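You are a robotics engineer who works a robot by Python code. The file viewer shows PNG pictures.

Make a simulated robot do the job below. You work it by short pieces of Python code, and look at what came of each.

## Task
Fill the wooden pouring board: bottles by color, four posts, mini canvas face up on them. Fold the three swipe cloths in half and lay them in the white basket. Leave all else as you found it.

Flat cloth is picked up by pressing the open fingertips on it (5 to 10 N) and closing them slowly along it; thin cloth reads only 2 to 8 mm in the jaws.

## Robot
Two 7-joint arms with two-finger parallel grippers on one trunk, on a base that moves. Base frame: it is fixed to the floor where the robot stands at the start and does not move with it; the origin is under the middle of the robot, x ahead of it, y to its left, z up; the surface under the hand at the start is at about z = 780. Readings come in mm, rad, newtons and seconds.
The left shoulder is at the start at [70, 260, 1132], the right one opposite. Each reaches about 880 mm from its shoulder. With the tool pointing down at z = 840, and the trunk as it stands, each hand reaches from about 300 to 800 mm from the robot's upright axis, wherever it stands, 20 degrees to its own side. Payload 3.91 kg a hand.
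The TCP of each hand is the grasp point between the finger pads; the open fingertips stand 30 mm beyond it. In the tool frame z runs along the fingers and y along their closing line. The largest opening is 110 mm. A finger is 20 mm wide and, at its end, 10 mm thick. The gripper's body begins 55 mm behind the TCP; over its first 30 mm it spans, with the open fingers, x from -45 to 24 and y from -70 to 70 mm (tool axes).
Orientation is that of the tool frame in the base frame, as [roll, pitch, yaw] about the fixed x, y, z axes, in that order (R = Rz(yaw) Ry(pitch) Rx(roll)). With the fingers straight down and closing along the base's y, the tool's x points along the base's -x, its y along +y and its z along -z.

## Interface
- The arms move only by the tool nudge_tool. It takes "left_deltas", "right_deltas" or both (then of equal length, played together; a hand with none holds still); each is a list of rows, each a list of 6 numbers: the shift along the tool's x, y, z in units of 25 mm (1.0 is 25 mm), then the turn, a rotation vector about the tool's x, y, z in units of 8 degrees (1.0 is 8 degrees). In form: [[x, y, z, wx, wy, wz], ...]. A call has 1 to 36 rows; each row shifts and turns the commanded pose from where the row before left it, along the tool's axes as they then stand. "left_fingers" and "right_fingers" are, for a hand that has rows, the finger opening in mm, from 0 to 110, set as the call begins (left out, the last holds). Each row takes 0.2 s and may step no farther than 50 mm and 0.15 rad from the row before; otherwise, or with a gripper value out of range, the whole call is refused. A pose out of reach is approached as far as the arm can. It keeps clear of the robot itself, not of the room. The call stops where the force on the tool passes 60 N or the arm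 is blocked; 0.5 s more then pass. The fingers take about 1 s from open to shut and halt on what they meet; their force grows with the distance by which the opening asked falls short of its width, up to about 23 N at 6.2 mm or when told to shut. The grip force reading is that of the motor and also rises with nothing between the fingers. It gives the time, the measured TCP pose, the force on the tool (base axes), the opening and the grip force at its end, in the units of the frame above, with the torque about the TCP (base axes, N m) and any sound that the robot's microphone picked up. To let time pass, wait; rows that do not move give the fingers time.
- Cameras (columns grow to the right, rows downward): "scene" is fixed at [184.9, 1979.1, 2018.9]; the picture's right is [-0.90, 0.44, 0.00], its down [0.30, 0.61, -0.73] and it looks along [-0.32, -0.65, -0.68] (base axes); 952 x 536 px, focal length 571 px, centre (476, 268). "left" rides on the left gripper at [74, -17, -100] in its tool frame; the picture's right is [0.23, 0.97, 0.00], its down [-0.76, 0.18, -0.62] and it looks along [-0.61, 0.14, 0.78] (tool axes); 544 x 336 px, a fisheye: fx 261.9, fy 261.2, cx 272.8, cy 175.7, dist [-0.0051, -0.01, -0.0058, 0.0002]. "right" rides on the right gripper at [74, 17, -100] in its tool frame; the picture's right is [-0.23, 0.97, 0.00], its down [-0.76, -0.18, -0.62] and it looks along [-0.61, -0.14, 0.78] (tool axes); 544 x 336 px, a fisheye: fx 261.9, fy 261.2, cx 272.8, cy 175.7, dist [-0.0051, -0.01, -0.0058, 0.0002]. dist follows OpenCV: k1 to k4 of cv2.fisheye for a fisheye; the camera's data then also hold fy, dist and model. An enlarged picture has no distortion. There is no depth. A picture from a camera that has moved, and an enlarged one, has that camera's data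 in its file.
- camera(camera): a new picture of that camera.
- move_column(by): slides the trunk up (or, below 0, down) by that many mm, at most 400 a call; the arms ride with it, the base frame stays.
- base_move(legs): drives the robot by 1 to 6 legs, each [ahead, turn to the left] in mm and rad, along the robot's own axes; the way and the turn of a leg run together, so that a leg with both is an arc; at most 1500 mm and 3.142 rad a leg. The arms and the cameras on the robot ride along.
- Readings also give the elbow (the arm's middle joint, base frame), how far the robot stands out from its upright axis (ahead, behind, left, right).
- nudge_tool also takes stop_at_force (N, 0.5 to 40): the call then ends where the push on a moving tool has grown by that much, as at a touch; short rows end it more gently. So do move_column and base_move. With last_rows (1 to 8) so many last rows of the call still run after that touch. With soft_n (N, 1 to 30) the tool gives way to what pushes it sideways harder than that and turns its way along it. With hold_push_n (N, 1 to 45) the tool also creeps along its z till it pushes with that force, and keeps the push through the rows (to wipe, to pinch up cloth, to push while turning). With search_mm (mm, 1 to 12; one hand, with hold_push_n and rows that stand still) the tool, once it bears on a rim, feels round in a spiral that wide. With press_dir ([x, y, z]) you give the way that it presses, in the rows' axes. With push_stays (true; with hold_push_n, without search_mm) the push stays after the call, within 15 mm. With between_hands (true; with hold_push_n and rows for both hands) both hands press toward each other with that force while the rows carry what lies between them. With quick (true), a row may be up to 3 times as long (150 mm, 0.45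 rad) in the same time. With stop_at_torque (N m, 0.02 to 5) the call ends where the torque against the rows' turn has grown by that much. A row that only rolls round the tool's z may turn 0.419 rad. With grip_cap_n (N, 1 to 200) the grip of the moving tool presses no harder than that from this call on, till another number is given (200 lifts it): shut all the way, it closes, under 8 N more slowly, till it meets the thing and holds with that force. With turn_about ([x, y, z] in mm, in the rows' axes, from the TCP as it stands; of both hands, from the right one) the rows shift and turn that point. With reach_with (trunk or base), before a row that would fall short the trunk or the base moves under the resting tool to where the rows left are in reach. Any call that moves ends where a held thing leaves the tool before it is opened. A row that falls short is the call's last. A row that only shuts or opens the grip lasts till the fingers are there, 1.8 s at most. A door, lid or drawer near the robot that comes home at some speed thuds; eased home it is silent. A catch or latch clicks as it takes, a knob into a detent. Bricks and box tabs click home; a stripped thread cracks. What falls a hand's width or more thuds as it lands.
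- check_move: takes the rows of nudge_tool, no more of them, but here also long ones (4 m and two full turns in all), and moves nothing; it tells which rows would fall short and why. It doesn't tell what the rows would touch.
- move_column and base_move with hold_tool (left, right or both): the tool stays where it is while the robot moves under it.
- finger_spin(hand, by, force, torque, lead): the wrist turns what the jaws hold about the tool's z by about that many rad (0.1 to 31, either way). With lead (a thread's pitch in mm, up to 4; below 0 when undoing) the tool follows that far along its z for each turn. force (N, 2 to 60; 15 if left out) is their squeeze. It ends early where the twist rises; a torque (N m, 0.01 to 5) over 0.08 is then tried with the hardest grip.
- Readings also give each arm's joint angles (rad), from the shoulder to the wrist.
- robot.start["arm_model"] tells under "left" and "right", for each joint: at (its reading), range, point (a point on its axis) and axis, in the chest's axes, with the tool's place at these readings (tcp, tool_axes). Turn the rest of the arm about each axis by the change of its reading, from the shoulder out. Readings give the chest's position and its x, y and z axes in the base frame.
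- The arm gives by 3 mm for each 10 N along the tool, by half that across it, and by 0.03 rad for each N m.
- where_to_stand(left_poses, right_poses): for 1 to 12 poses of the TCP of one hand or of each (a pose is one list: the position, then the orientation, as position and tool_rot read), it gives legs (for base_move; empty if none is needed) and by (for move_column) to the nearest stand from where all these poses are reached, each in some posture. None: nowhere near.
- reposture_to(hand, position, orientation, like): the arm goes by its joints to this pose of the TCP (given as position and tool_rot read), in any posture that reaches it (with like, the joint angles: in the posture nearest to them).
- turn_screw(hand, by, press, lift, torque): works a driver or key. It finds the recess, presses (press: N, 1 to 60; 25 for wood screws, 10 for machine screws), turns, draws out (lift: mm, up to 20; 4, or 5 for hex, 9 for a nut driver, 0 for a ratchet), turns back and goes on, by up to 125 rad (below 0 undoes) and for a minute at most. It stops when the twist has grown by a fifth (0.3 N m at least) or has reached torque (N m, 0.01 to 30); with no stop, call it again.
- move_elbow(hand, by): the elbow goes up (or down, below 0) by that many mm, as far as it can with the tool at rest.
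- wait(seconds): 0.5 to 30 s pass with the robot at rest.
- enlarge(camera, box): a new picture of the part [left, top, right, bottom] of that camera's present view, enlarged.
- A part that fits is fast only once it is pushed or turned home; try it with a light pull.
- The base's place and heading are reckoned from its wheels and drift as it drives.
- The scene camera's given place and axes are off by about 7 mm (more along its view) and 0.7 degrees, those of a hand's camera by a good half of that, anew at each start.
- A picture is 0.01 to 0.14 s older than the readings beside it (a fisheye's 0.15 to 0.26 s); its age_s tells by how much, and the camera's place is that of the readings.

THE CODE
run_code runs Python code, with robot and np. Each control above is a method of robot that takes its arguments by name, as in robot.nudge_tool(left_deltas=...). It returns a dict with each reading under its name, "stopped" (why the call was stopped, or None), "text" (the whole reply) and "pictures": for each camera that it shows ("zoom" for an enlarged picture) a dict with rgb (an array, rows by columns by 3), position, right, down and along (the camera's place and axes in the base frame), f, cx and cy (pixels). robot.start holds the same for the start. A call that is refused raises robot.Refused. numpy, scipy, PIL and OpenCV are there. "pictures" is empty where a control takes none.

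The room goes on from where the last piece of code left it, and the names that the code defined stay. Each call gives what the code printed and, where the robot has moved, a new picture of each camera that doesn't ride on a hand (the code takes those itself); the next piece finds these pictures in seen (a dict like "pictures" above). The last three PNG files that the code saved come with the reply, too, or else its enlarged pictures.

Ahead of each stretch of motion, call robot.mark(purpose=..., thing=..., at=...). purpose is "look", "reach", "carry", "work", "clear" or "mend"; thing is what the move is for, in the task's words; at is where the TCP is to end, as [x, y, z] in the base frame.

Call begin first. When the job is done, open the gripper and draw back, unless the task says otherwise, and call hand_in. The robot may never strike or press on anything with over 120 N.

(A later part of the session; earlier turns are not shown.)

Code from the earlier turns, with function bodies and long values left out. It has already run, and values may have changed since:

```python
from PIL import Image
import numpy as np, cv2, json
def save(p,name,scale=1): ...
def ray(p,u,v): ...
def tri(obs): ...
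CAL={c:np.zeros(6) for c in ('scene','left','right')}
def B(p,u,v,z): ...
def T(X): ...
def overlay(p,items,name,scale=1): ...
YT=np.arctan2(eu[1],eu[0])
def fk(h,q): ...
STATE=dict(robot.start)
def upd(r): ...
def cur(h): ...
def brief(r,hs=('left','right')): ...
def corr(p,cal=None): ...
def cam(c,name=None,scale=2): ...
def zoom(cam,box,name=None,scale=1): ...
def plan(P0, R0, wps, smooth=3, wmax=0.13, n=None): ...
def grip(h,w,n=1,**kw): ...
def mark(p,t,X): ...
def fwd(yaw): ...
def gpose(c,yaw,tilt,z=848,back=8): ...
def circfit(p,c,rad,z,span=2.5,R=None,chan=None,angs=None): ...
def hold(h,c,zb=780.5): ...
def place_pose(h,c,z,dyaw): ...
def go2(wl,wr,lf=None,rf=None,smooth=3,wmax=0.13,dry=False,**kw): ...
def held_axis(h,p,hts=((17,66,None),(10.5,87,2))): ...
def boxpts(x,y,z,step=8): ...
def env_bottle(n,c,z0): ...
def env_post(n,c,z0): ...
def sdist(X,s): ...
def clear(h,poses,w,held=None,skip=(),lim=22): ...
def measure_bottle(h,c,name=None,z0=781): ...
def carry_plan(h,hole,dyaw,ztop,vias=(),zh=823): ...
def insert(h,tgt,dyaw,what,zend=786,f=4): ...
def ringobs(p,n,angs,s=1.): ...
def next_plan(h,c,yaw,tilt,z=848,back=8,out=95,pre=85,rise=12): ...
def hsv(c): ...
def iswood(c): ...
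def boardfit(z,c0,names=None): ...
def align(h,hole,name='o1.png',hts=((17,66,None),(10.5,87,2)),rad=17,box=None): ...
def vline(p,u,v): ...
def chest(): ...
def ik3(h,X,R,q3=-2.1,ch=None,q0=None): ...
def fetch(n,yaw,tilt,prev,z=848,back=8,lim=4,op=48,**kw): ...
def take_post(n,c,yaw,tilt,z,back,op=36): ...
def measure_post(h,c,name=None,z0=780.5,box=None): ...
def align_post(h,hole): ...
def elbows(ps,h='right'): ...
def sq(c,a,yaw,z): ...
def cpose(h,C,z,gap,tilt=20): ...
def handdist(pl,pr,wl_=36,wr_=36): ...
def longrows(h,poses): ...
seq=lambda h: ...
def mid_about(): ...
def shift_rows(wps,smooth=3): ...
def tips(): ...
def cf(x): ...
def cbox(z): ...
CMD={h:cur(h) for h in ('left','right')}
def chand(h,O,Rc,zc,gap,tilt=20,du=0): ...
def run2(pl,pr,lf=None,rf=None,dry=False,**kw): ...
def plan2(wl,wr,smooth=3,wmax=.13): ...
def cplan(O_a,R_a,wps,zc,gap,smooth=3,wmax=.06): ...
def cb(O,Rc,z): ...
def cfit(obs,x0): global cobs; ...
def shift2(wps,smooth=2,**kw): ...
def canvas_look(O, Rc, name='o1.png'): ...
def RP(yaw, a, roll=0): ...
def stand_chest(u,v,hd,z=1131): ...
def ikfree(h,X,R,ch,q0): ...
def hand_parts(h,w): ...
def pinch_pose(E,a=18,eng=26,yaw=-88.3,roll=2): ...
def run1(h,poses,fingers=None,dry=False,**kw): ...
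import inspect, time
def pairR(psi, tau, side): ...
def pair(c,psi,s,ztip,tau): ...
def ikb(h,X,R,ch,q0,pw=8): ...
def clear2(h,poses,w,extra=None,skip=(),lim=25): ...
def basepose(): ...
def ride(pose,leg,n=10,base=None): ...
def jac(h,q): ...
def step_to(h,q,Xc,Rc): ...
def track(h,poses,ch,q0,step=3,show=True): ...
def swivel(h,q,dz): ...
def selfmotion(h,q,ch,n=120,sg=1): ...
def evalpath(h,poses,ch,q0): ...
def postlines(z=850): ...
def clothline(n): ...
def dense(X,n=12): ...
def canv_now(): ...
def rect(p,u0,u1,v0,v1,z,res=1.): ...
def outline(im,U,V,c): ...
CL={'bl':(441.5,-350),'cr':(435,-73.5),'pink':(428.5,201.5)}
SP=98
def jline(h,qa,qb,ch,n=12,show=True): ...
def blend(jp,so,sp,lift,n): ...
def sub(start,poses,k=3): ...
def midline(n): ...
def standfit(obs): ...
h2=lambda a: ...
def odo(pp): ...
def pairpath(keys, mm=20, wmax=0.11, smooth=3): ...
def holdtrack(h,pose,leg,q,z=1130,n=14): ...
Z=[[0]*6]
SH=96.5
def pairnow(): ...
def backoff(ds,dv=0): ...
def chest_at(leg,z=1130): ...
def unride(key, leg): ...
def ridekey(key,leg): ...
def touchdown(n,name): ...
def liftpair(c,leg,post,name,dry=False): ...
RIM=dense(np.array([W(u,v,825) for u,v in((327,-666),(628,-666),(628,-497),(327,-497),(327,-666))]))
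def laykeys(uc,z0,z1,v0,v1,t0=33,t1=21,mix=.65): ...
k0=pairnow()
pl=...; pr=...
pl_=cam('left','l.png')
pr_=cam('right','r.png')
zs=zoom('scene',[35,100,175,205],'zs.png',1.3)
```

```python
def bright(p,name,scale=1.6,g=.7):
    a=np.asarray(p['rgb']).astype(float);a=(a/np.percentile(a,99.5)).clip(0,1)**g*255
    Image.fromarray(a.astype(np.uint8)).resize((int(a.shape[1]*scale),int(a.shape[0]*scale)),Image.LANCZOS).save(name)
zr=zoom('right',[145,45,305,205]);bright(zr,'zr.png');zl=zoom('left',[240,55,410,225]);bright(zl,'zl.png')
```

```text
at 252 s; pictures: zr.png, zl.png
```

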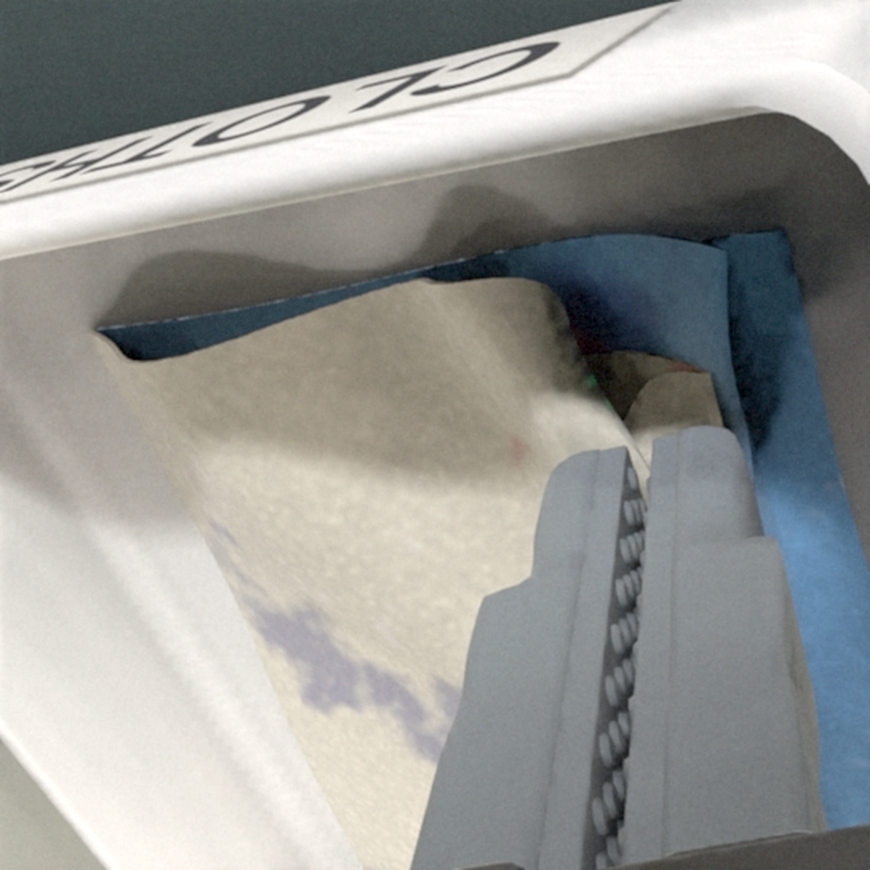

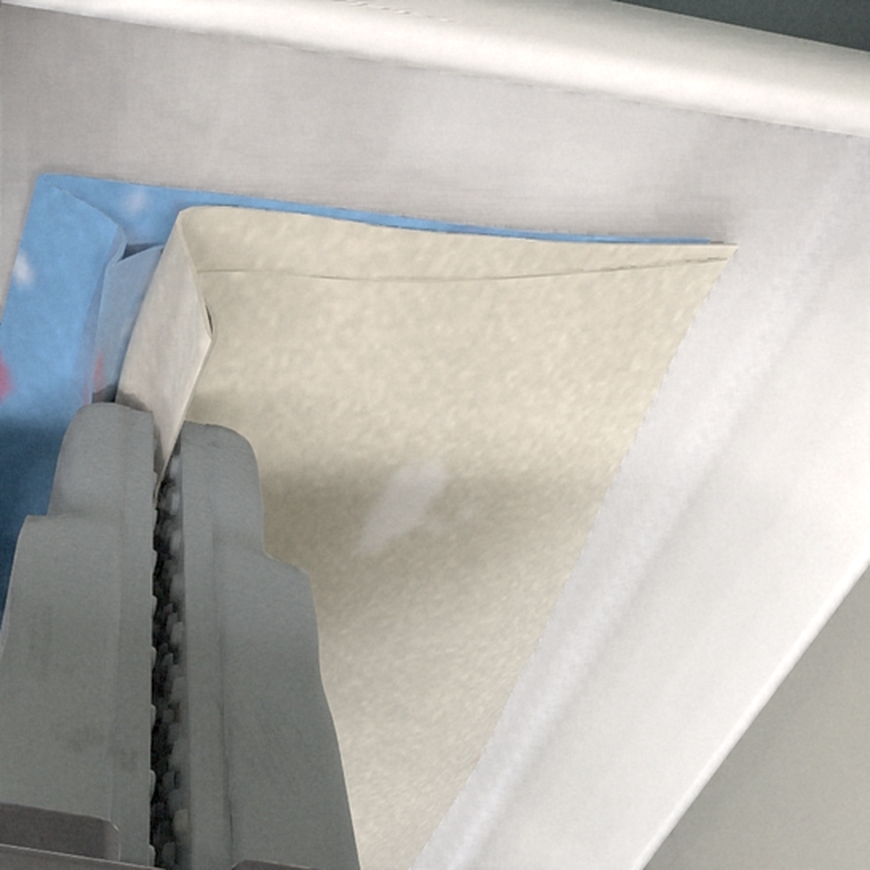

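```python
k0=pairnow();pl,pr=pairpath([k0,(474.5,-533,0,SH,809,22,4)],smooth=1)
clear2('left',pl[-1:]*2,14,lim=20)
mark('carry','cream swipe cloth',pl[-1][0])
r=run2(pl,pr)
pl,pr=backoff((0,0,0,3,9,18,30,45,57,62),2)
clear2('left',pl,14,lim=15)
mark('clear','cream swipe cloth',pl[-1][0])
r=run2(pl,pr,14,14)
time.sleep(.6);pl_=cam('left');pr_=cam('right')
zr=zoom('right',[150,25,330,205]);bright(zr,'zr.png');zl=zoom('left',[205,25,395,215]);bright(zl,'zl.png');zs=zoom('scene',[45,120,160,190],'zs.png',1.3)
```

```text
clear left {('finger', 'basket'): (1.5, 0)}
t=253.3 stopped=None
 left T=[ 570.  -521.4  837.2] F=[-0.1, -0.9, -0.3] w=2.0 g=23.2 q=[1.735, 0.178, -2.159, 1.255, -0.731, 0.141, 0.525] elbow=[ 588.95 -204.2  1177.  ]
 right T=[ 377.73 -522.23  837.4 ] F=[-0.3, 0.0, -0.1] w=1.6 g=23.2 q=[1.829, -0.11, -2.18, 1.543, -1.194, -0.009, 2.293] elbow=[ 195.35 -504.72 1210.  ]
 left joints allow a turn about the tool's z of: [3.665, -3.142]
 right joints allow a turn about the tool's z of: [0.698, -5.411]
 err left [-0.6  -0.84  0.38] [-0.01  0.12  0.08] F [-0.33 -0.84 -0.3 ]
 err right [ 0.12 -0.75  0.58] [ 0.33 -0.03 -0.  ] F [-0.29  0.08 -0.1 ]
 clear left {('finger', 'basket'): (0.8, 3)}
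t=256.1 stopped=None
 left T=[ 569.97 -496.61  894.9 ] F=[-0.2, -0.5, -0.4] w=13.9 g=0.0 q=[1.866, 0.253, -2.142, 1.422, -0.78, 0.154, 0.588] elbow=[ 602.85 -175.87 1224.  ]
 right T=[ 377.57 -497.09  894.7 ] F=[-0.4, 0.3, 0.1] w=13.7 g=0.2 q=[1.948, -0.12, -2.101, 1.63, -1.255, 0.079, 2.361] elbow=[ 191.08 -490.07 1254.  ]
 left joints allow a turn about the tool's z of: [3.84, -2.793]
 right joints allow a turn about the tool's z of: [0.698, -3.316]
 err left [-0.52 -1.27  0.6 ] [-0.01  0.12  0.08] F [-0.33 -0.43 -0.4 ]
 err right [ 0.08 -0.84  0.4 ] [ 0.22 -0.06 -0.  ] F [-0.31  0.4   0.1 ]
at 256 s; pictures: scene, zr.png, zl.png, zs.png
```

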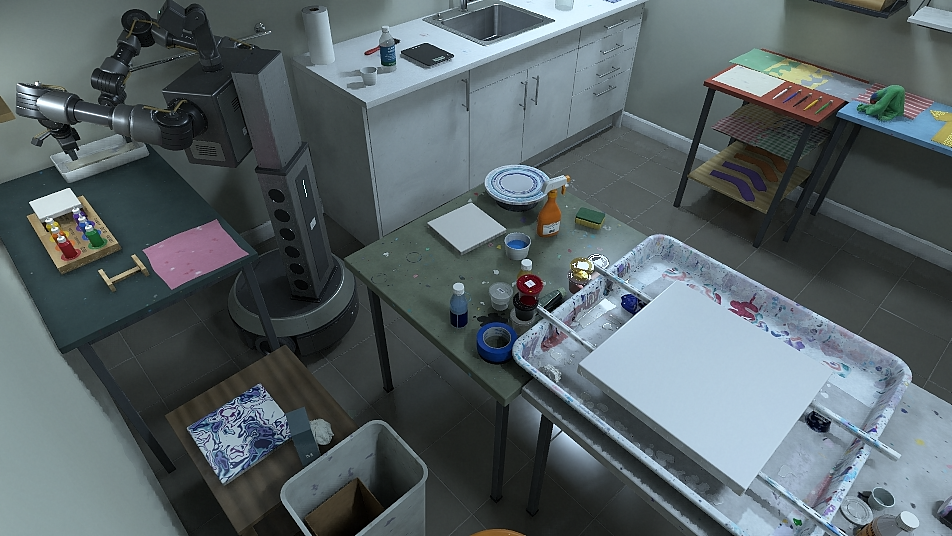

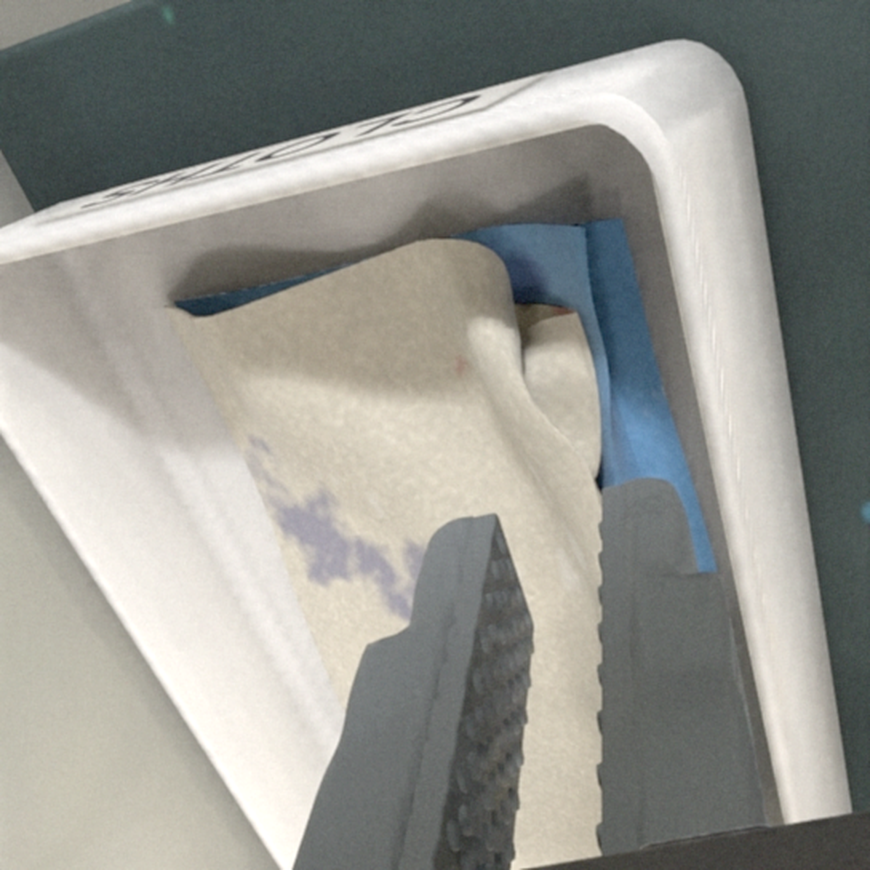

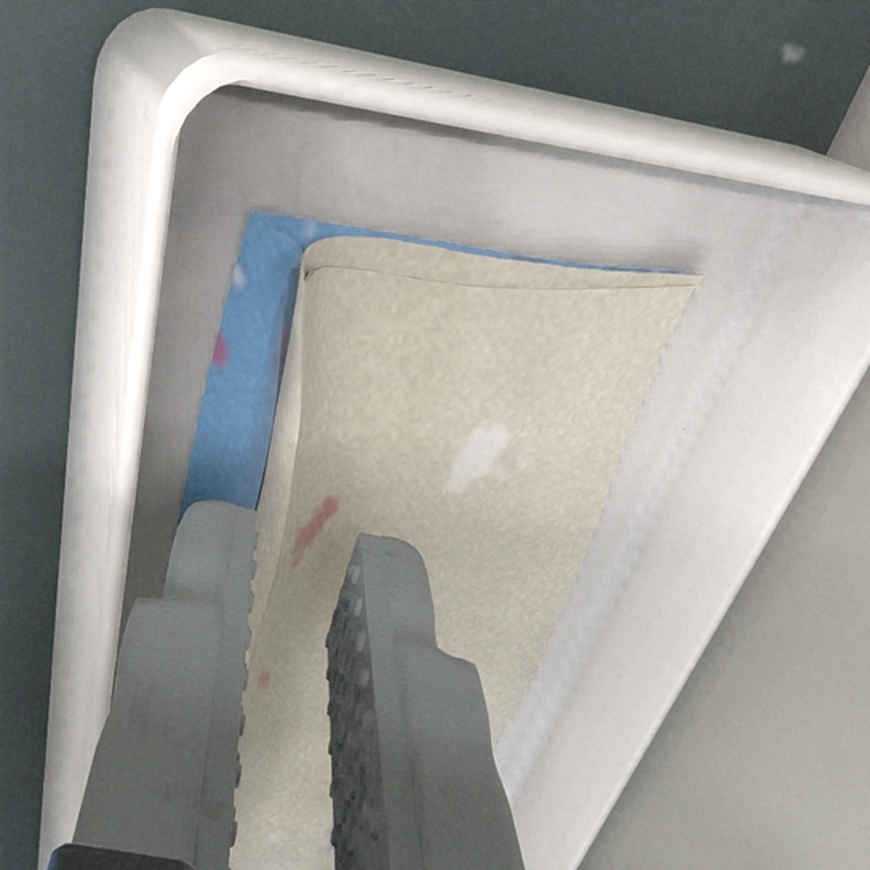

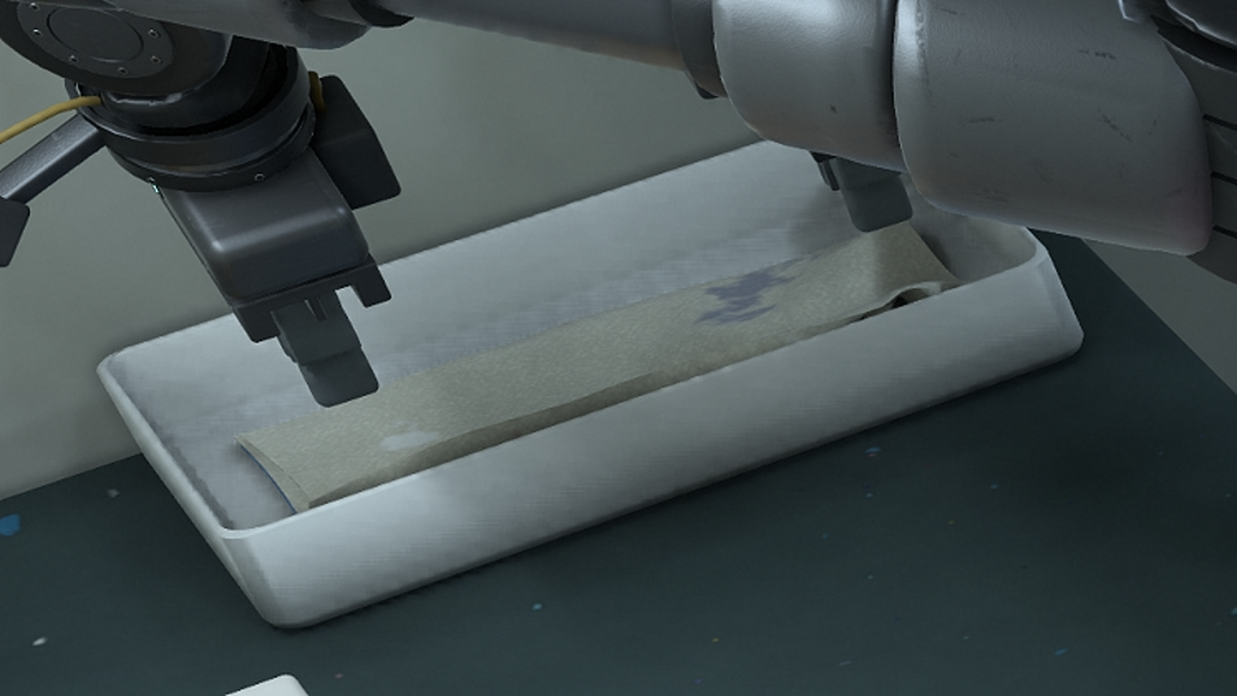

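```python
def tz(a,pa,sa,b,pb,sb):
    X,e=tri([(corr(pa),a[0]/sa,a[1]/sa),(corr(pb),b[0]/sb,b[1]/sb)]);print(T(X).round(1),e);return X
tz((305,275),zl,1.6,(310,501),zs,1.3)
tz((700,276),zl,1.6,(235,437),zs,1.3)
tz((482,458),zl,1.6,(410,440),zs,1.3)
tz((168,307),zr,1.6,(905,222),zs,1.3)
tz((577,312),zr,1.6,(955,290),zs,1.3)
tz((495,330),zr,1.6,(925,282),zs,1.3)
for pt in ((650,372),(500,422),(800,326),(900,288)):
    o,d=ray(corr(zs),pt[0]/1.3,pt[1]/1.3);print(pt,[T(o+d*(z-o[2])/d[2]).round() for z in(805,815,825)])
z2=zoom('scene',[105,140,145,165]);bright(z2,'z2.png',1.3)
save(pl_,'l.png',2);save(pr_,'r.png',2)
```

```text
[ 597.2 -527.   812.1] [1.2, 1.2]
[ 603.8 -640.1  789.8] [0.5, 0.5]
[ 552.4 -599.9  786.3] [0.3, 0.3]
[ 352.3 -637.1  792. ] [2.0, 2.0]
[ 360.  -524.6  812.7] [0.1, 0.1]
[ 364.5 -546.   808. ] [1.5, 1.5]
(650, 372) [array([ 469., -554.,  805.]), array([ 471., -535.,  815.]), array([ 473., -515.,  825.])]
(500, 422) [array([ 524., -554.,  805.]), array([ 526., -534.,  815.]), array([ 527., -515.,  825.])]
(800, 326) [array([ 414., -552.,  805.]), array([ 416., -532.,  815.]), array([ 418., -512.,  825.])]
(900, 288) [array([ 374., -556.,  805.]), array([ 376., -536.,  815.]), array([ 379., -516.,  825.])]
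at 256 s; pictures: z2.png, l.png, r.png
```

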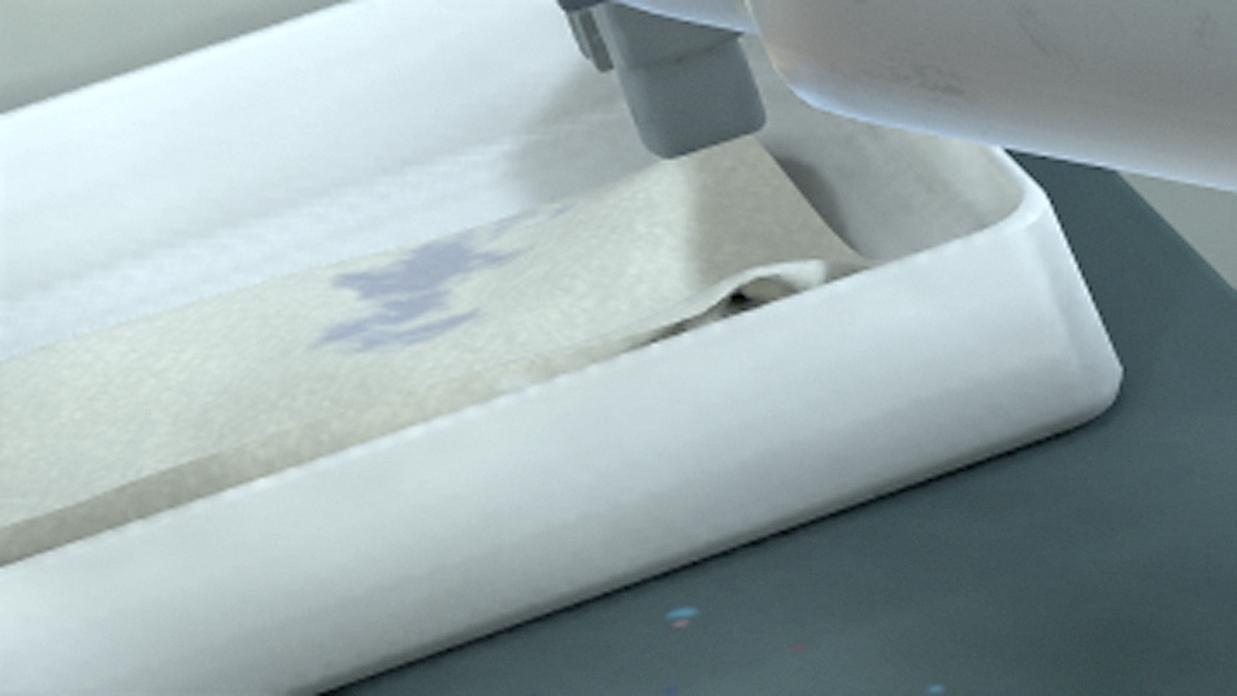

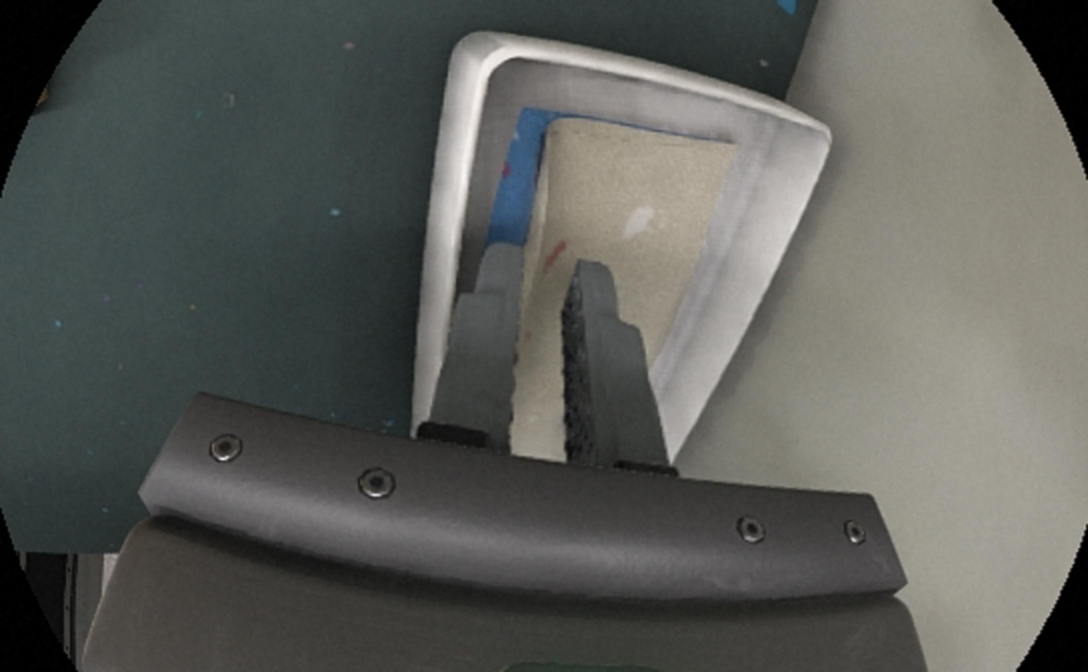

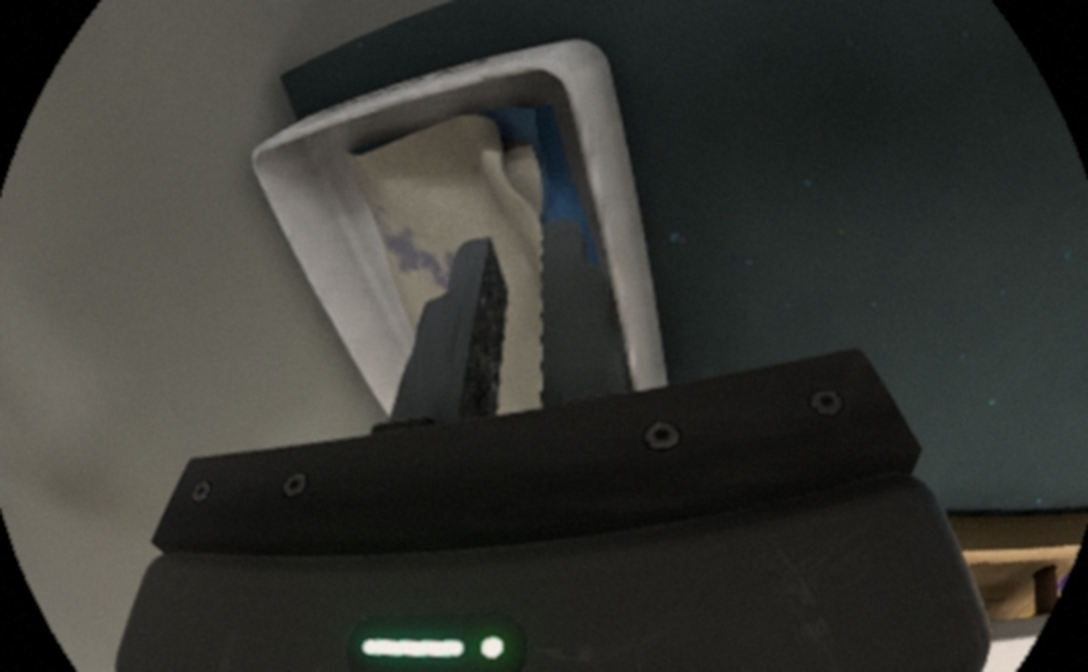

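```python
k0=pairnow();print(np.round(k0,1))
pl,pr=pairpath([k0,(475,-552,0,86,838,13,14),(475,-560,0,82,808,10,12),(475,-548,0,82,802,9,6),(475,-524,0,82,801,7,6),(475,-524,0,82,801.1,7,.1),(475,-522,0,84,830,8,12),(474,-512,0,90,864,14,14)],smooth=2)
track('left',pl,chest(),STATE['left_joint angles'],0);track('right',pr,chest(),STATE['right_joint angles'],0)
clear2('left',pl,2,lim=25);clear2('right',pr,2,lim=25);handdist(pl[::3],pr[::3],2,2);run2(pl,pr,dry=True)
mark('work','cream swipe cloth',odo(pair((475,-524),0,82,801,7))['left'][0])
r=run2(pl,pr,2,2)
time.sleep(.6);pl_=cam('left');pr_=cam('right')
zr=zoom('right',[150,25,330,205]);bright(zr,'zr.png');zl=zoom('left',[205,25,395,215]);bright(zl,'zl.png');zs=zoom('scene',[45,120,160,190],'zs.png',1.3)
```

```text
[ 474.5 -507.8    0.    96.5  866.5   22. ]
   left end [ 1.86  0.13 -2.17  1.25 -0.89  0.32  0.55] elbow [ 572. -208. 1224.] min [ 505. -268. 1160.] max [ 597. -184. 1224.] margin j3 0.25 err 0.0
   right end [ 1.92 -0.06 -2.08  1.55 -1.2   0.17  2.24] elbow [ 178. -509. 1247.] min [ 176. -526. 1196.] max [ 190. -494. 1250.] margin j5 0.22 err 0.0
 clear left {('finger', 'table'): (18.7, 12), ('finger', 'basket'): (3.8, 13)}
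 clear right {('finger', 'table'): (18.7, 12), ('finger', 'basket'): (3.8, 13)}
 hands apart [87, 72, 62, 60, 60, 63, 74]
20 every row is in reach
t=260.6 stopped=None
 left T=[ 562.8  -504.59  893.8 ] F=[-0.1, -0.6, -0.5] w=0.0 g=5.1 q=[1.813, 0.15, -2.054, 1.218, -1.002, 0.272, 0.48] elbow=[ 576.49 -208.04 1210.  ]
 right T=[ 383.73 -505.63  893.6 ] F=[-0.2, 0.2, 0.2] w=0.0 g=0.1 q=[1.927, -0.058, -2.087, 1.555, -1.194, 0.175, 2.243] elbow=[ 176.58 -508.9  1249.  ]
 left joints allow a turn about the tool's z of: [3.84, -2.793]
 right joints allow a turn about the tool's z of: [0.873, -5.411]
 err left [-0.72 -1.02  0.69] [ 0.29 -0.04 -0.1 ] F [-0.26 -0.55 -0.5 ]
 err right [ 0.21 -1.2   0.49] [ 0.28 -0.22 -0.  ] F [-0.14  0.25  0.2 ]
at 261 s; pictures: scene, zr.png, zl.png, zs.png
```

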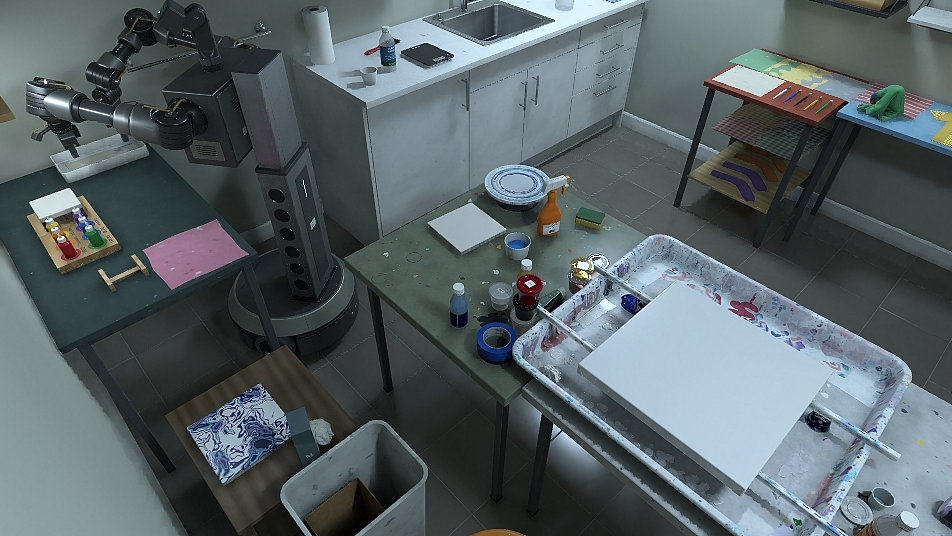

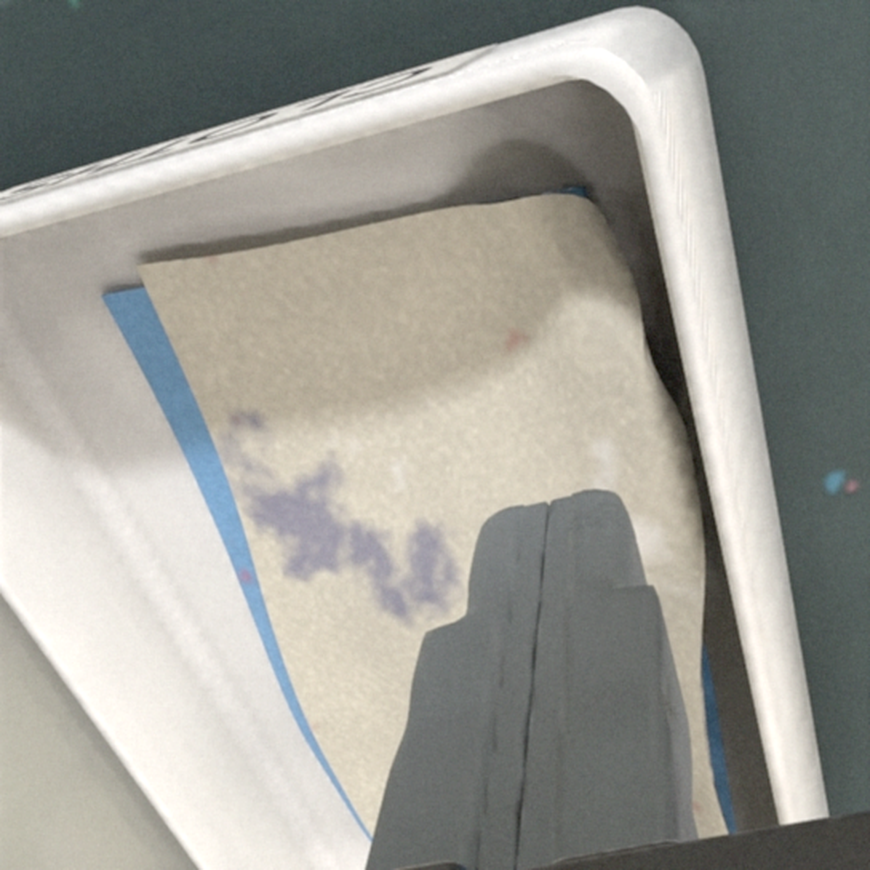

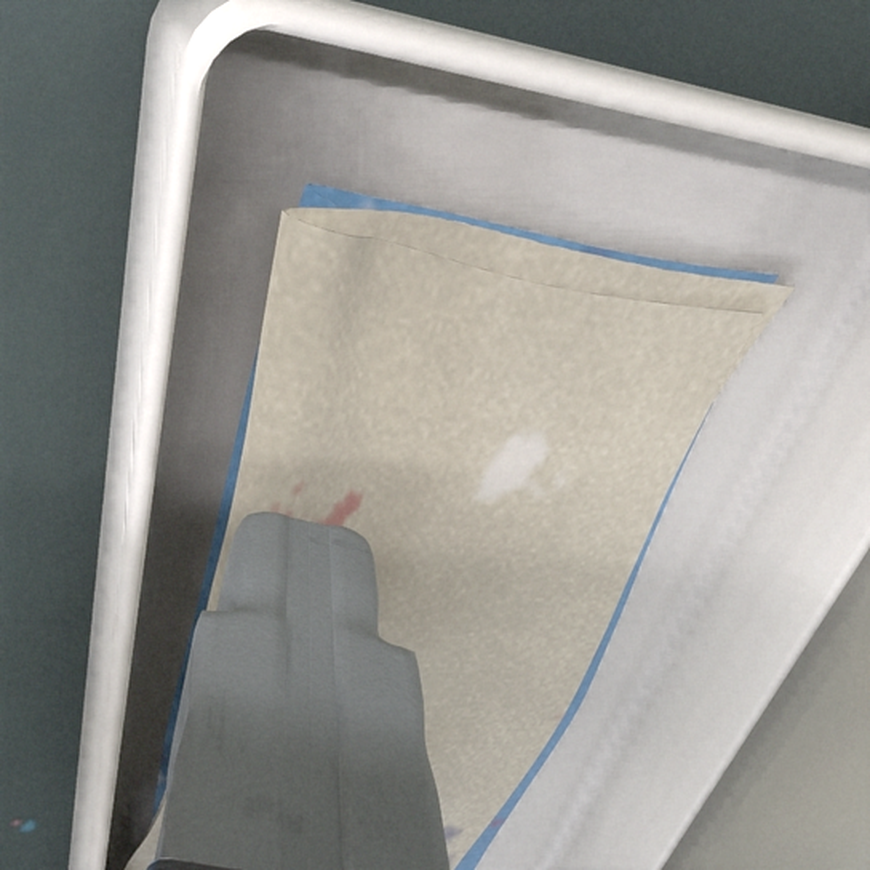

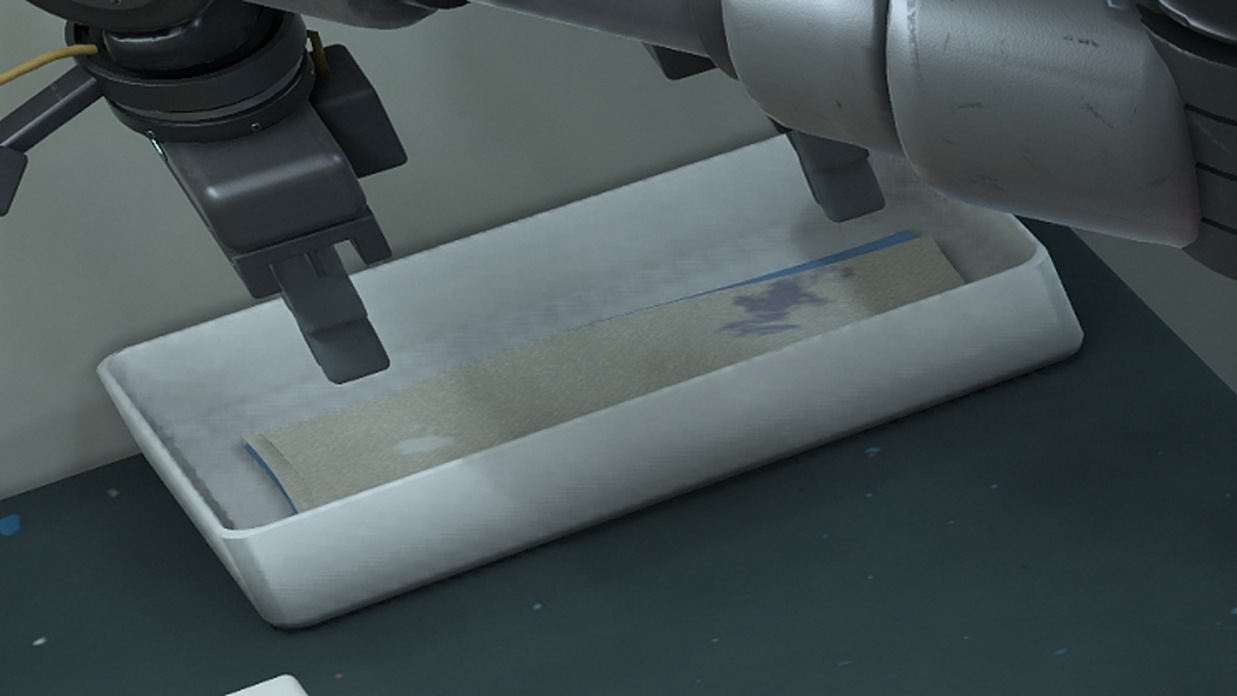

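```python
legP=[-70,1.25];chP=chest_at(legP);print(T(chP[0]))
k1=unride((*CL['pink'],90,SP,850,0),legP);print(np.round(k1,1))
k0=pairnow();pl,pr=pairpath([k0,(k0[0]-12,k0[1]+45,4,SP,866,10,22),(*k1,24)],wmax=.12)
qL=track('left',pl,chest(),STATE['left_joint angles'],0);qR=track('right',pr,chest(),STATE['right_joint angles'],0)
clear2('left',pl,37,lim=45);clear2('right',pr,37,lim=45)
for h,p in(('left',pl),('right',pr)): clear2(h,ride(p[-1],legP,16)[0],37,lim=60)
for h,q in(('left',qL),('right',qR)):
    c_,A_=chest();E=fk(h,q)[2][3]@A_.T+c_;print(h,'elbow ride',[T(x[0]).round() for x in ride((E,np.eye(3)),legP,4)[0]])
for p,pts in ((zl,((283,211),(793,287),(765,312))),(zr,((139,264),(590,205),(103,296)))): print([T(B(p,a/1.6,b/1.6,794)).round() for a,b in pts])
z2=zoom('right',[170,50,270,110]);bright(z2,'z2.png',1.8,.55)
```

```text
[  14.52  -23.32 1130.  ]
[ 421.3 -362.6   18.4   98.   850.     0. ]
   left end [ 1.85  0.38 -1.96  1.88 -1.22  0.16  1.13] elbow [ 632. -140. 1220.] min [ 582. -203. 1211.] max [ 632. -140. 1223.] margin j5 0.24 err 0.0
   right end [ 1.9   0.02 -1.96  1.92 -1.1   0.18  2.22] elbow [ 159. -530. 1243.] min [ 158. -530. 1243.] max [ 176. -510. 1254.] margin j5 0.27 err 0.0
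 clear left {('finger', 'basket'): (34.7, 0)}
 clear right {('finger', 'basket'): (34.4, 0)}
 clear left {('finger', 'board'): (39.0, 5), ('finger', 'canvas'): (34.4, 4), ('finger', 'P1'): (40.0, 4), ('finger', 'purple'): (35.0, 5), ('body', 'purple'): (44.2, 5), ('finger', 'blue'): (31.4, 7), ('body', 'blue'): (42.0, 7), ('finger', 'green'): (32.4, 8), ('body', 'green'): (43.0, 8), ('finger', 'rack'): (41.2, 11)}
 clear right {}
left elbow ride [array([ 632., -140., 1220.]), array([ 623.,   47., 1220.]), array([ 556.,  222., 1220.]), array([ 439.,  368., 1220.]), array([ 283.,  472., 1220.])]
right elbow ride [array([ 159., -530., 1243.]), array([ 292., -469., 1243.]), array([ 400., -371., 1243.]), array([ 473., -244., 1243.]), array([ 504., -101., 1243.])]
[array([ 598., -520.,  794.]), array([ 603., -637.,  794.]), array([ 597., -633.,  794.])]
[array([ 347., -617.,  794.]), array([ 353., -520.,  794.]), array([ 351., -629.,  794.])]
at 261 s; pictures: z2.png
```

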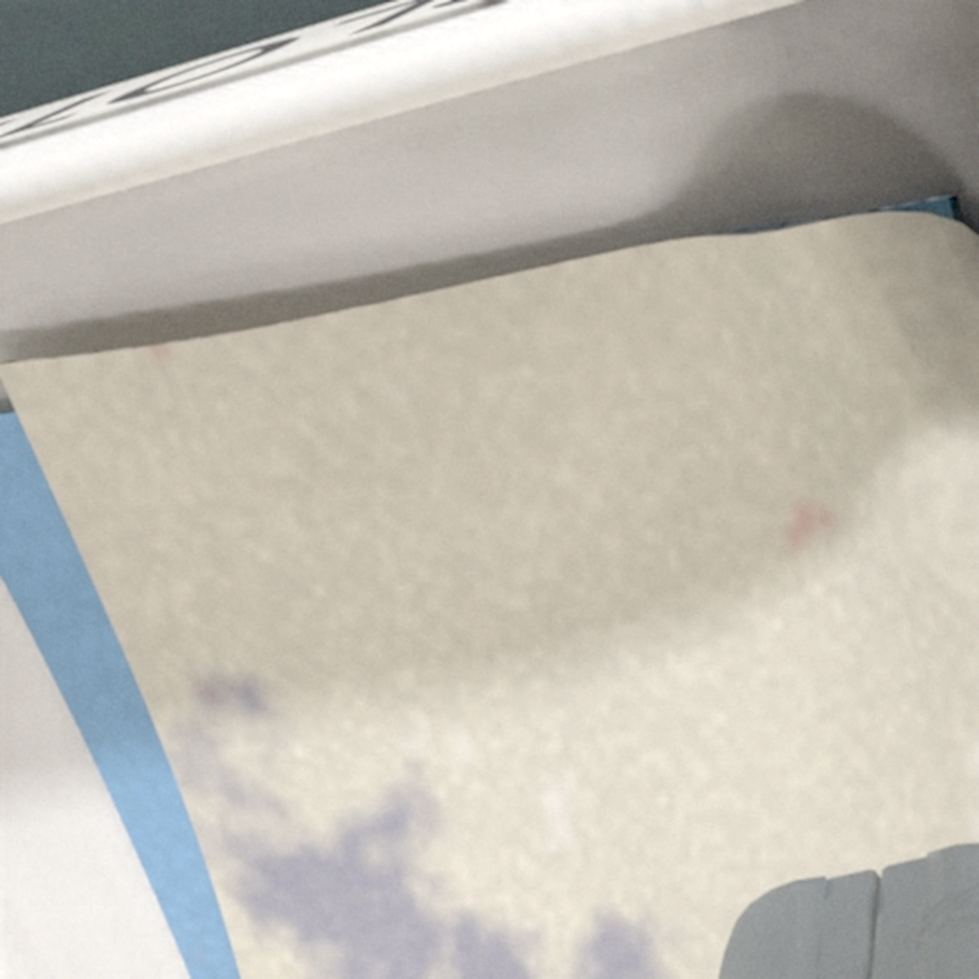

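```python
mark('reach','pink swipe cloth',odo(pair(CL['pink'],90,SP,781,0))['left'][0])
r=run2(pl,pr,37,37)
r=upd(robot.base_move(legs=[legP]));brief(r);b,hd=basepose();print(T(b),np.degrees(hd-YT))
CAL['s6']=CAL['s4'].copy();STAND='s6'
for h in CMD: CMD[h]=cur(h)
time.sleep(.5);pl_=cam('left');pr_=cam('right')
overlay(pl_,[dense(clothline('pink')),midline('pink')],'l.png',2);overlay(pr_,[dense(clothline('pink')),midline('pink')],'r.png',2)
```

```text
t=263.0 stopped=None
 left T=[ 512.57 -331.73  880.9 ] F=[0.8, -0.3, 0.0] w=37.1 g=0.2 q=[1.852, 0.377, -1.963, 1.88, -1.225, 0.164, 1.131] elbow=[ 630.19 -140.86 1221.  ]
 right T=[ 328.17 -394.14  880.  ] F=[-0.8, 0.1, 0.3] w=37.1 g=0.0 q=[1.897, 0.017, -1.957, 1.911, -1.108, 0.188, 2.218] elbow=[ 158.39 -529.83 1242.  ]
 left joints allow a turn about the tool's z of: [4.189, -1.92]
 right joints allow a turn about the tool's z of: [0.698, -5.411]
 err left [-0.44 -0.95  0.9 ] [ 0.33 -0.12 -0.08] F [ 0.69 -0.5   0.  ]
 err right [ 0.86 -0.68  0.  ] [ 0.01  0.15 -0.11] F [-0.74  0.31  0.3 ]
t=266.7 stopped=None
 left T=[443.49 275.63 880.2 ] F=[0.2, 0.6, -0.2] w=37.1 g=0.0 q=[1.85, 0.377, -1.962, 1.876, -1.225, 0.164, 1.129] elbow=[ 309.58  455.29 1220.  ]
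 right T=[433.45  81.15 880.2 ] F=[-0.3, -0.1, 0.0] w=37.1 g=0.0 q=[1.897, 0.019, -1.957, 1.913, -1.108, 0.188, 2.211] elbow=[ 498.04 -127.39 1242.  ]
[ 11.63 -26.01   0.  ] 16.96369276546429
at 267 s; pictures: scene, l.png, r.png
```

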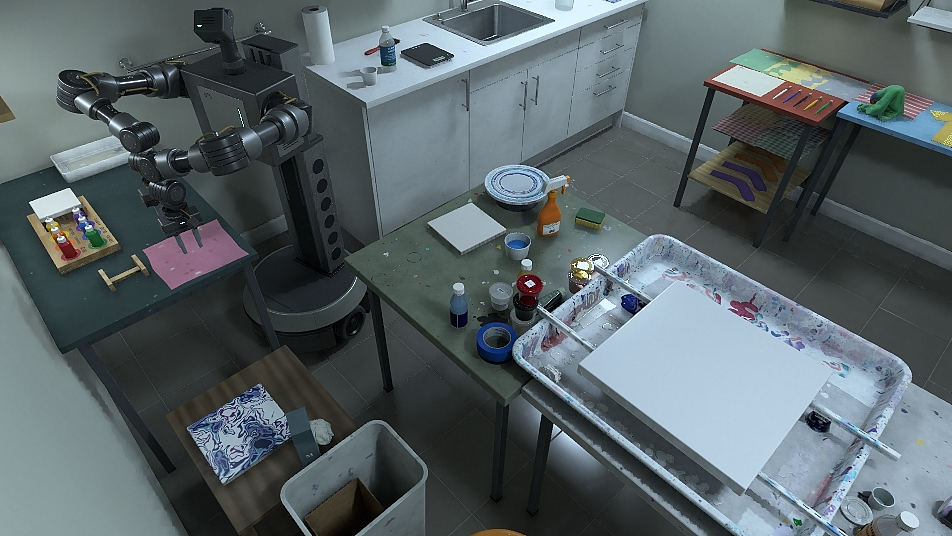

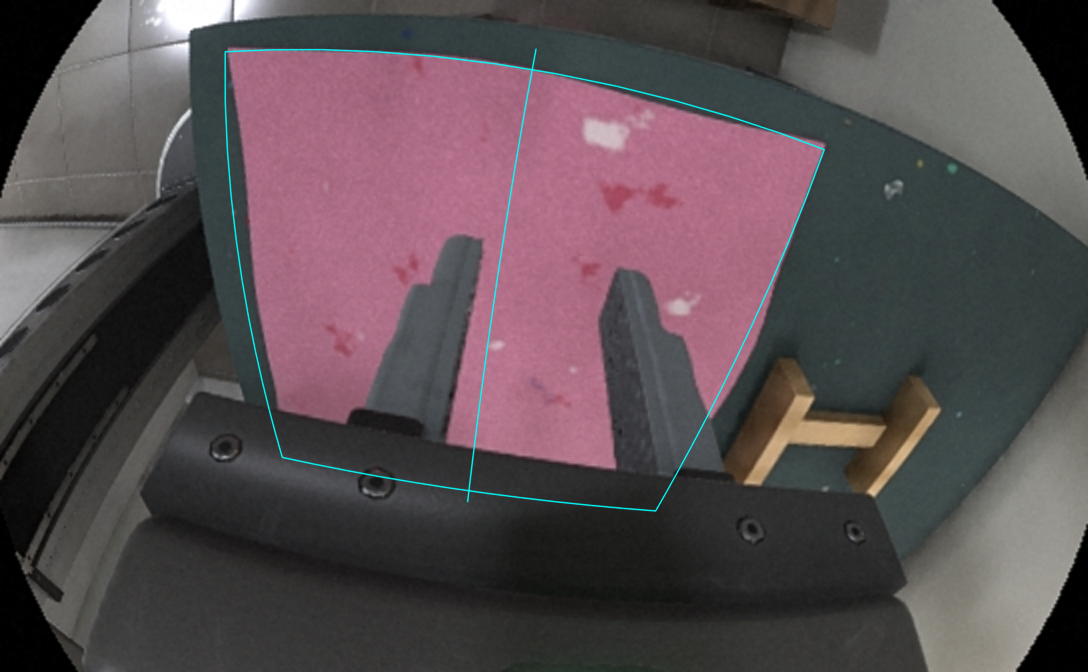

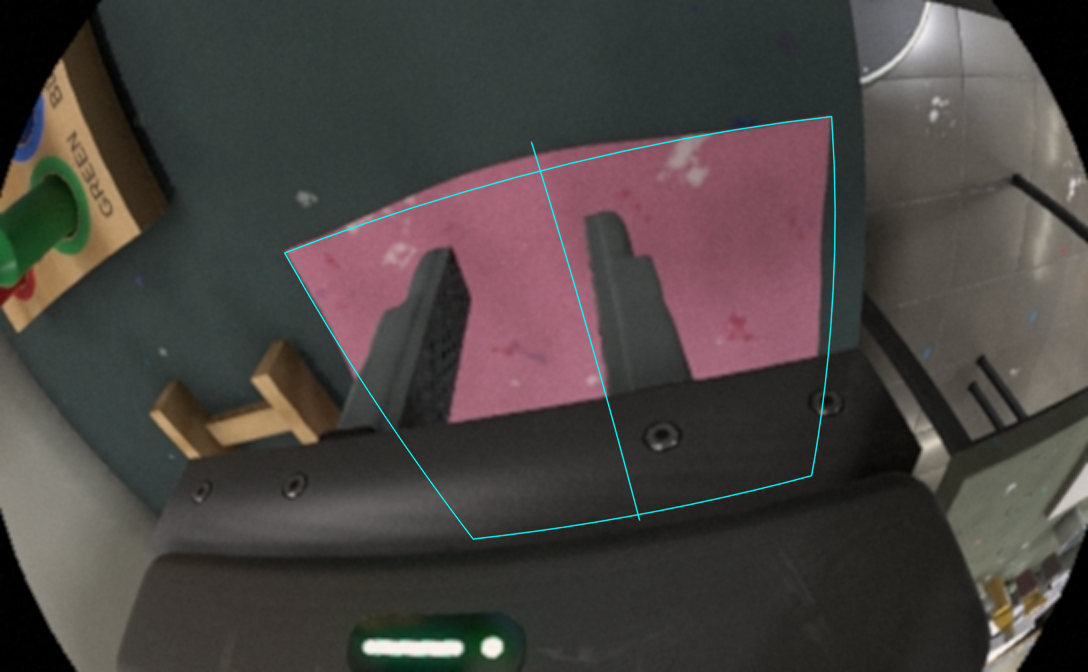

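```python
CAL['s6']=standfit([(pl_,'t_pinkC',h2(228),h2(47)),(pl_,'t_pinkD',h2(827),h2(144)),(pr_,'t_pinkA',h2(284),h2(250)),(pr_,'t_pinkB',h2(832),h2(116))])
for p,pts in((pl_,((228,47),(827,144))),(pr_,((284,250),(832,116)))): X=[T(B(p,h2(a),h2(b),782)) for a,b in pts];print(np.round(X,1),np.mean(X,0).round(1))
CL['pink']=(428.3,201.5)
t=odo(pair(CL['pink'],90,SP,784.5,0))
for h in t: track(h,plan(*CMD[h],[(t[h][0],t[h][1],16)]),chest(),STATE[h+'_joint angles'],0)
touchdown('pink','pink swipe cloth')
mark('work','pink swipe cloth',cur('left')[0])
r=upd(robot.nudge_tool(left_deltas=Z*2,right_deltas=Z*2,left_fingers=0,right_fingers=0,hold_push_n=7,grip_cap_n=7.5));brief(r)
time.sleep(.4);pl_=cam('left','l.png');pr_=cam('right')
zl=zoom('left',[235,70,325,160],'zl.png',1.3);zr=zoom('right',[210,65,300,155],'zr.png',1.3)
```

```text
stand [0.75 3.39 0.37] res [ 0.8  0.8 -0.7  2.1 -0.1 -1.7  0.  -1.3  0.4]
[[300.6 329.9 782. ]
 [551.2 329.5 782. ]] [425.9 329.7 782. ]
[[552.7  77.3 782. ]
 [300.5  78.7 782. ]] [426.6  78.  782. ]
   left end [ 1.73  0.43 -2.03  1.87 -1.16  0.02  1.12] elbow [ 306.  474. 1174.] min [ 306.  457. 1174.] max [ 310.  474. 1217.] margin j5 0.24 err 0.0
   right end [ 1.77 -0.07 -2.04  1.8  -1.06  0.09  2.14] elbow [ 497.  -94. 1192.] min [ 497. -124. 1192.] max [ 498.  -94. 1239.] margin j2 0.34 err 0.0
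t=268.3 stopped=None
 left T=[430.06 297.36 814.3 ] F=[0.1, 0.0, -0.1] w=37.1 g=0.0 q=[1.719, 0.435, -2.011, 1.873, -1.169, 0.021, 1.11] elbow=[ 305.66  475.03 1172.  ]
 right T=[428.57 101.15 814.4 ] F=[-0.6, -0.2, -0.2] w=37.1 g=0.1 q=[1.758, -0.059, -2.025, 1.801, -1.077, 0.08, 2.138] elbow=[ 498.01  -97.31 1189.  ]
 left joints allow a turn about the tool's z of: [4.189, -1.92]
 right joints allow a turn about the tool's z of: [0.873, -5.236]
 err left [ 0.24 -0.68 -0.2 ] [-0.17 -0.02 -0.07] F [ 0.1  -0.03 -0.1 ]
 err right [ 0.02 -0.89 -0.1 ] [ 0.12  0.01 -0.09] F [-0.63 -0.03 -0.2 ]
t=269.5 stopped=None
 left T=[430.19 297.43 811.  ] F=[-0.5, 0.7, 7.2] w=37.1 g=0.0 q=[1.71, 0.431, -2.014, 1.864, -1.168, 0.016, 1.105] elbow=[ 306.63  474.76 1169.  ]
 right T=[428.38 101.21 811.2 ] F=[0.6, 0.2, 6.1] w=37.1 g=0.0 q=[1.749, -0.061, -2.028, 1.794, -1.075, 0.075, 2.133] elbow=[ 498.27  -96.35 1186.  ]
 left_mean force: [-0.08, 0.59, 3.73]
 right_mean force: [0.01, -0.09, 4.3]
 left joints allow a turn about the tool's z of: [4.189, -1.92]
 right joints allow a turn about the tool's z of: [0.873, -5.236]
t=273.4 stopped=None
 left T=[429.88 296.68 811.  ] F=[-0.4, 0.3, 6.4] w=2.2 g=7.4 q=[1.71, 0.429, -2.011, 1.868, -1.169, 0.009, 1.112] elbow=[ 306.63  474.76 1168.  ]
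 right T=[427.97 101.63 811.2 ] F=[-1.1, 0.2, 7.4] w=2.2 g=8.9 q=[1.747, -0.061, -2.026, 1.792, -1.079, 0.075, 2.128] elbow=[ 498.27  -96.35 1185.  ]
 left_mean force: [0.34, -0.09, 6.72]
 right_mean force: [-1.16, 0.1, 7.3]
 left joints allow a turn about the tool's z of: [4.189, -1.92]
 right joints allow a turn about the tool's z of: [0.873, -5.236]
at 273 s; pictures: scene, l.png, zl.png, zr.png
```

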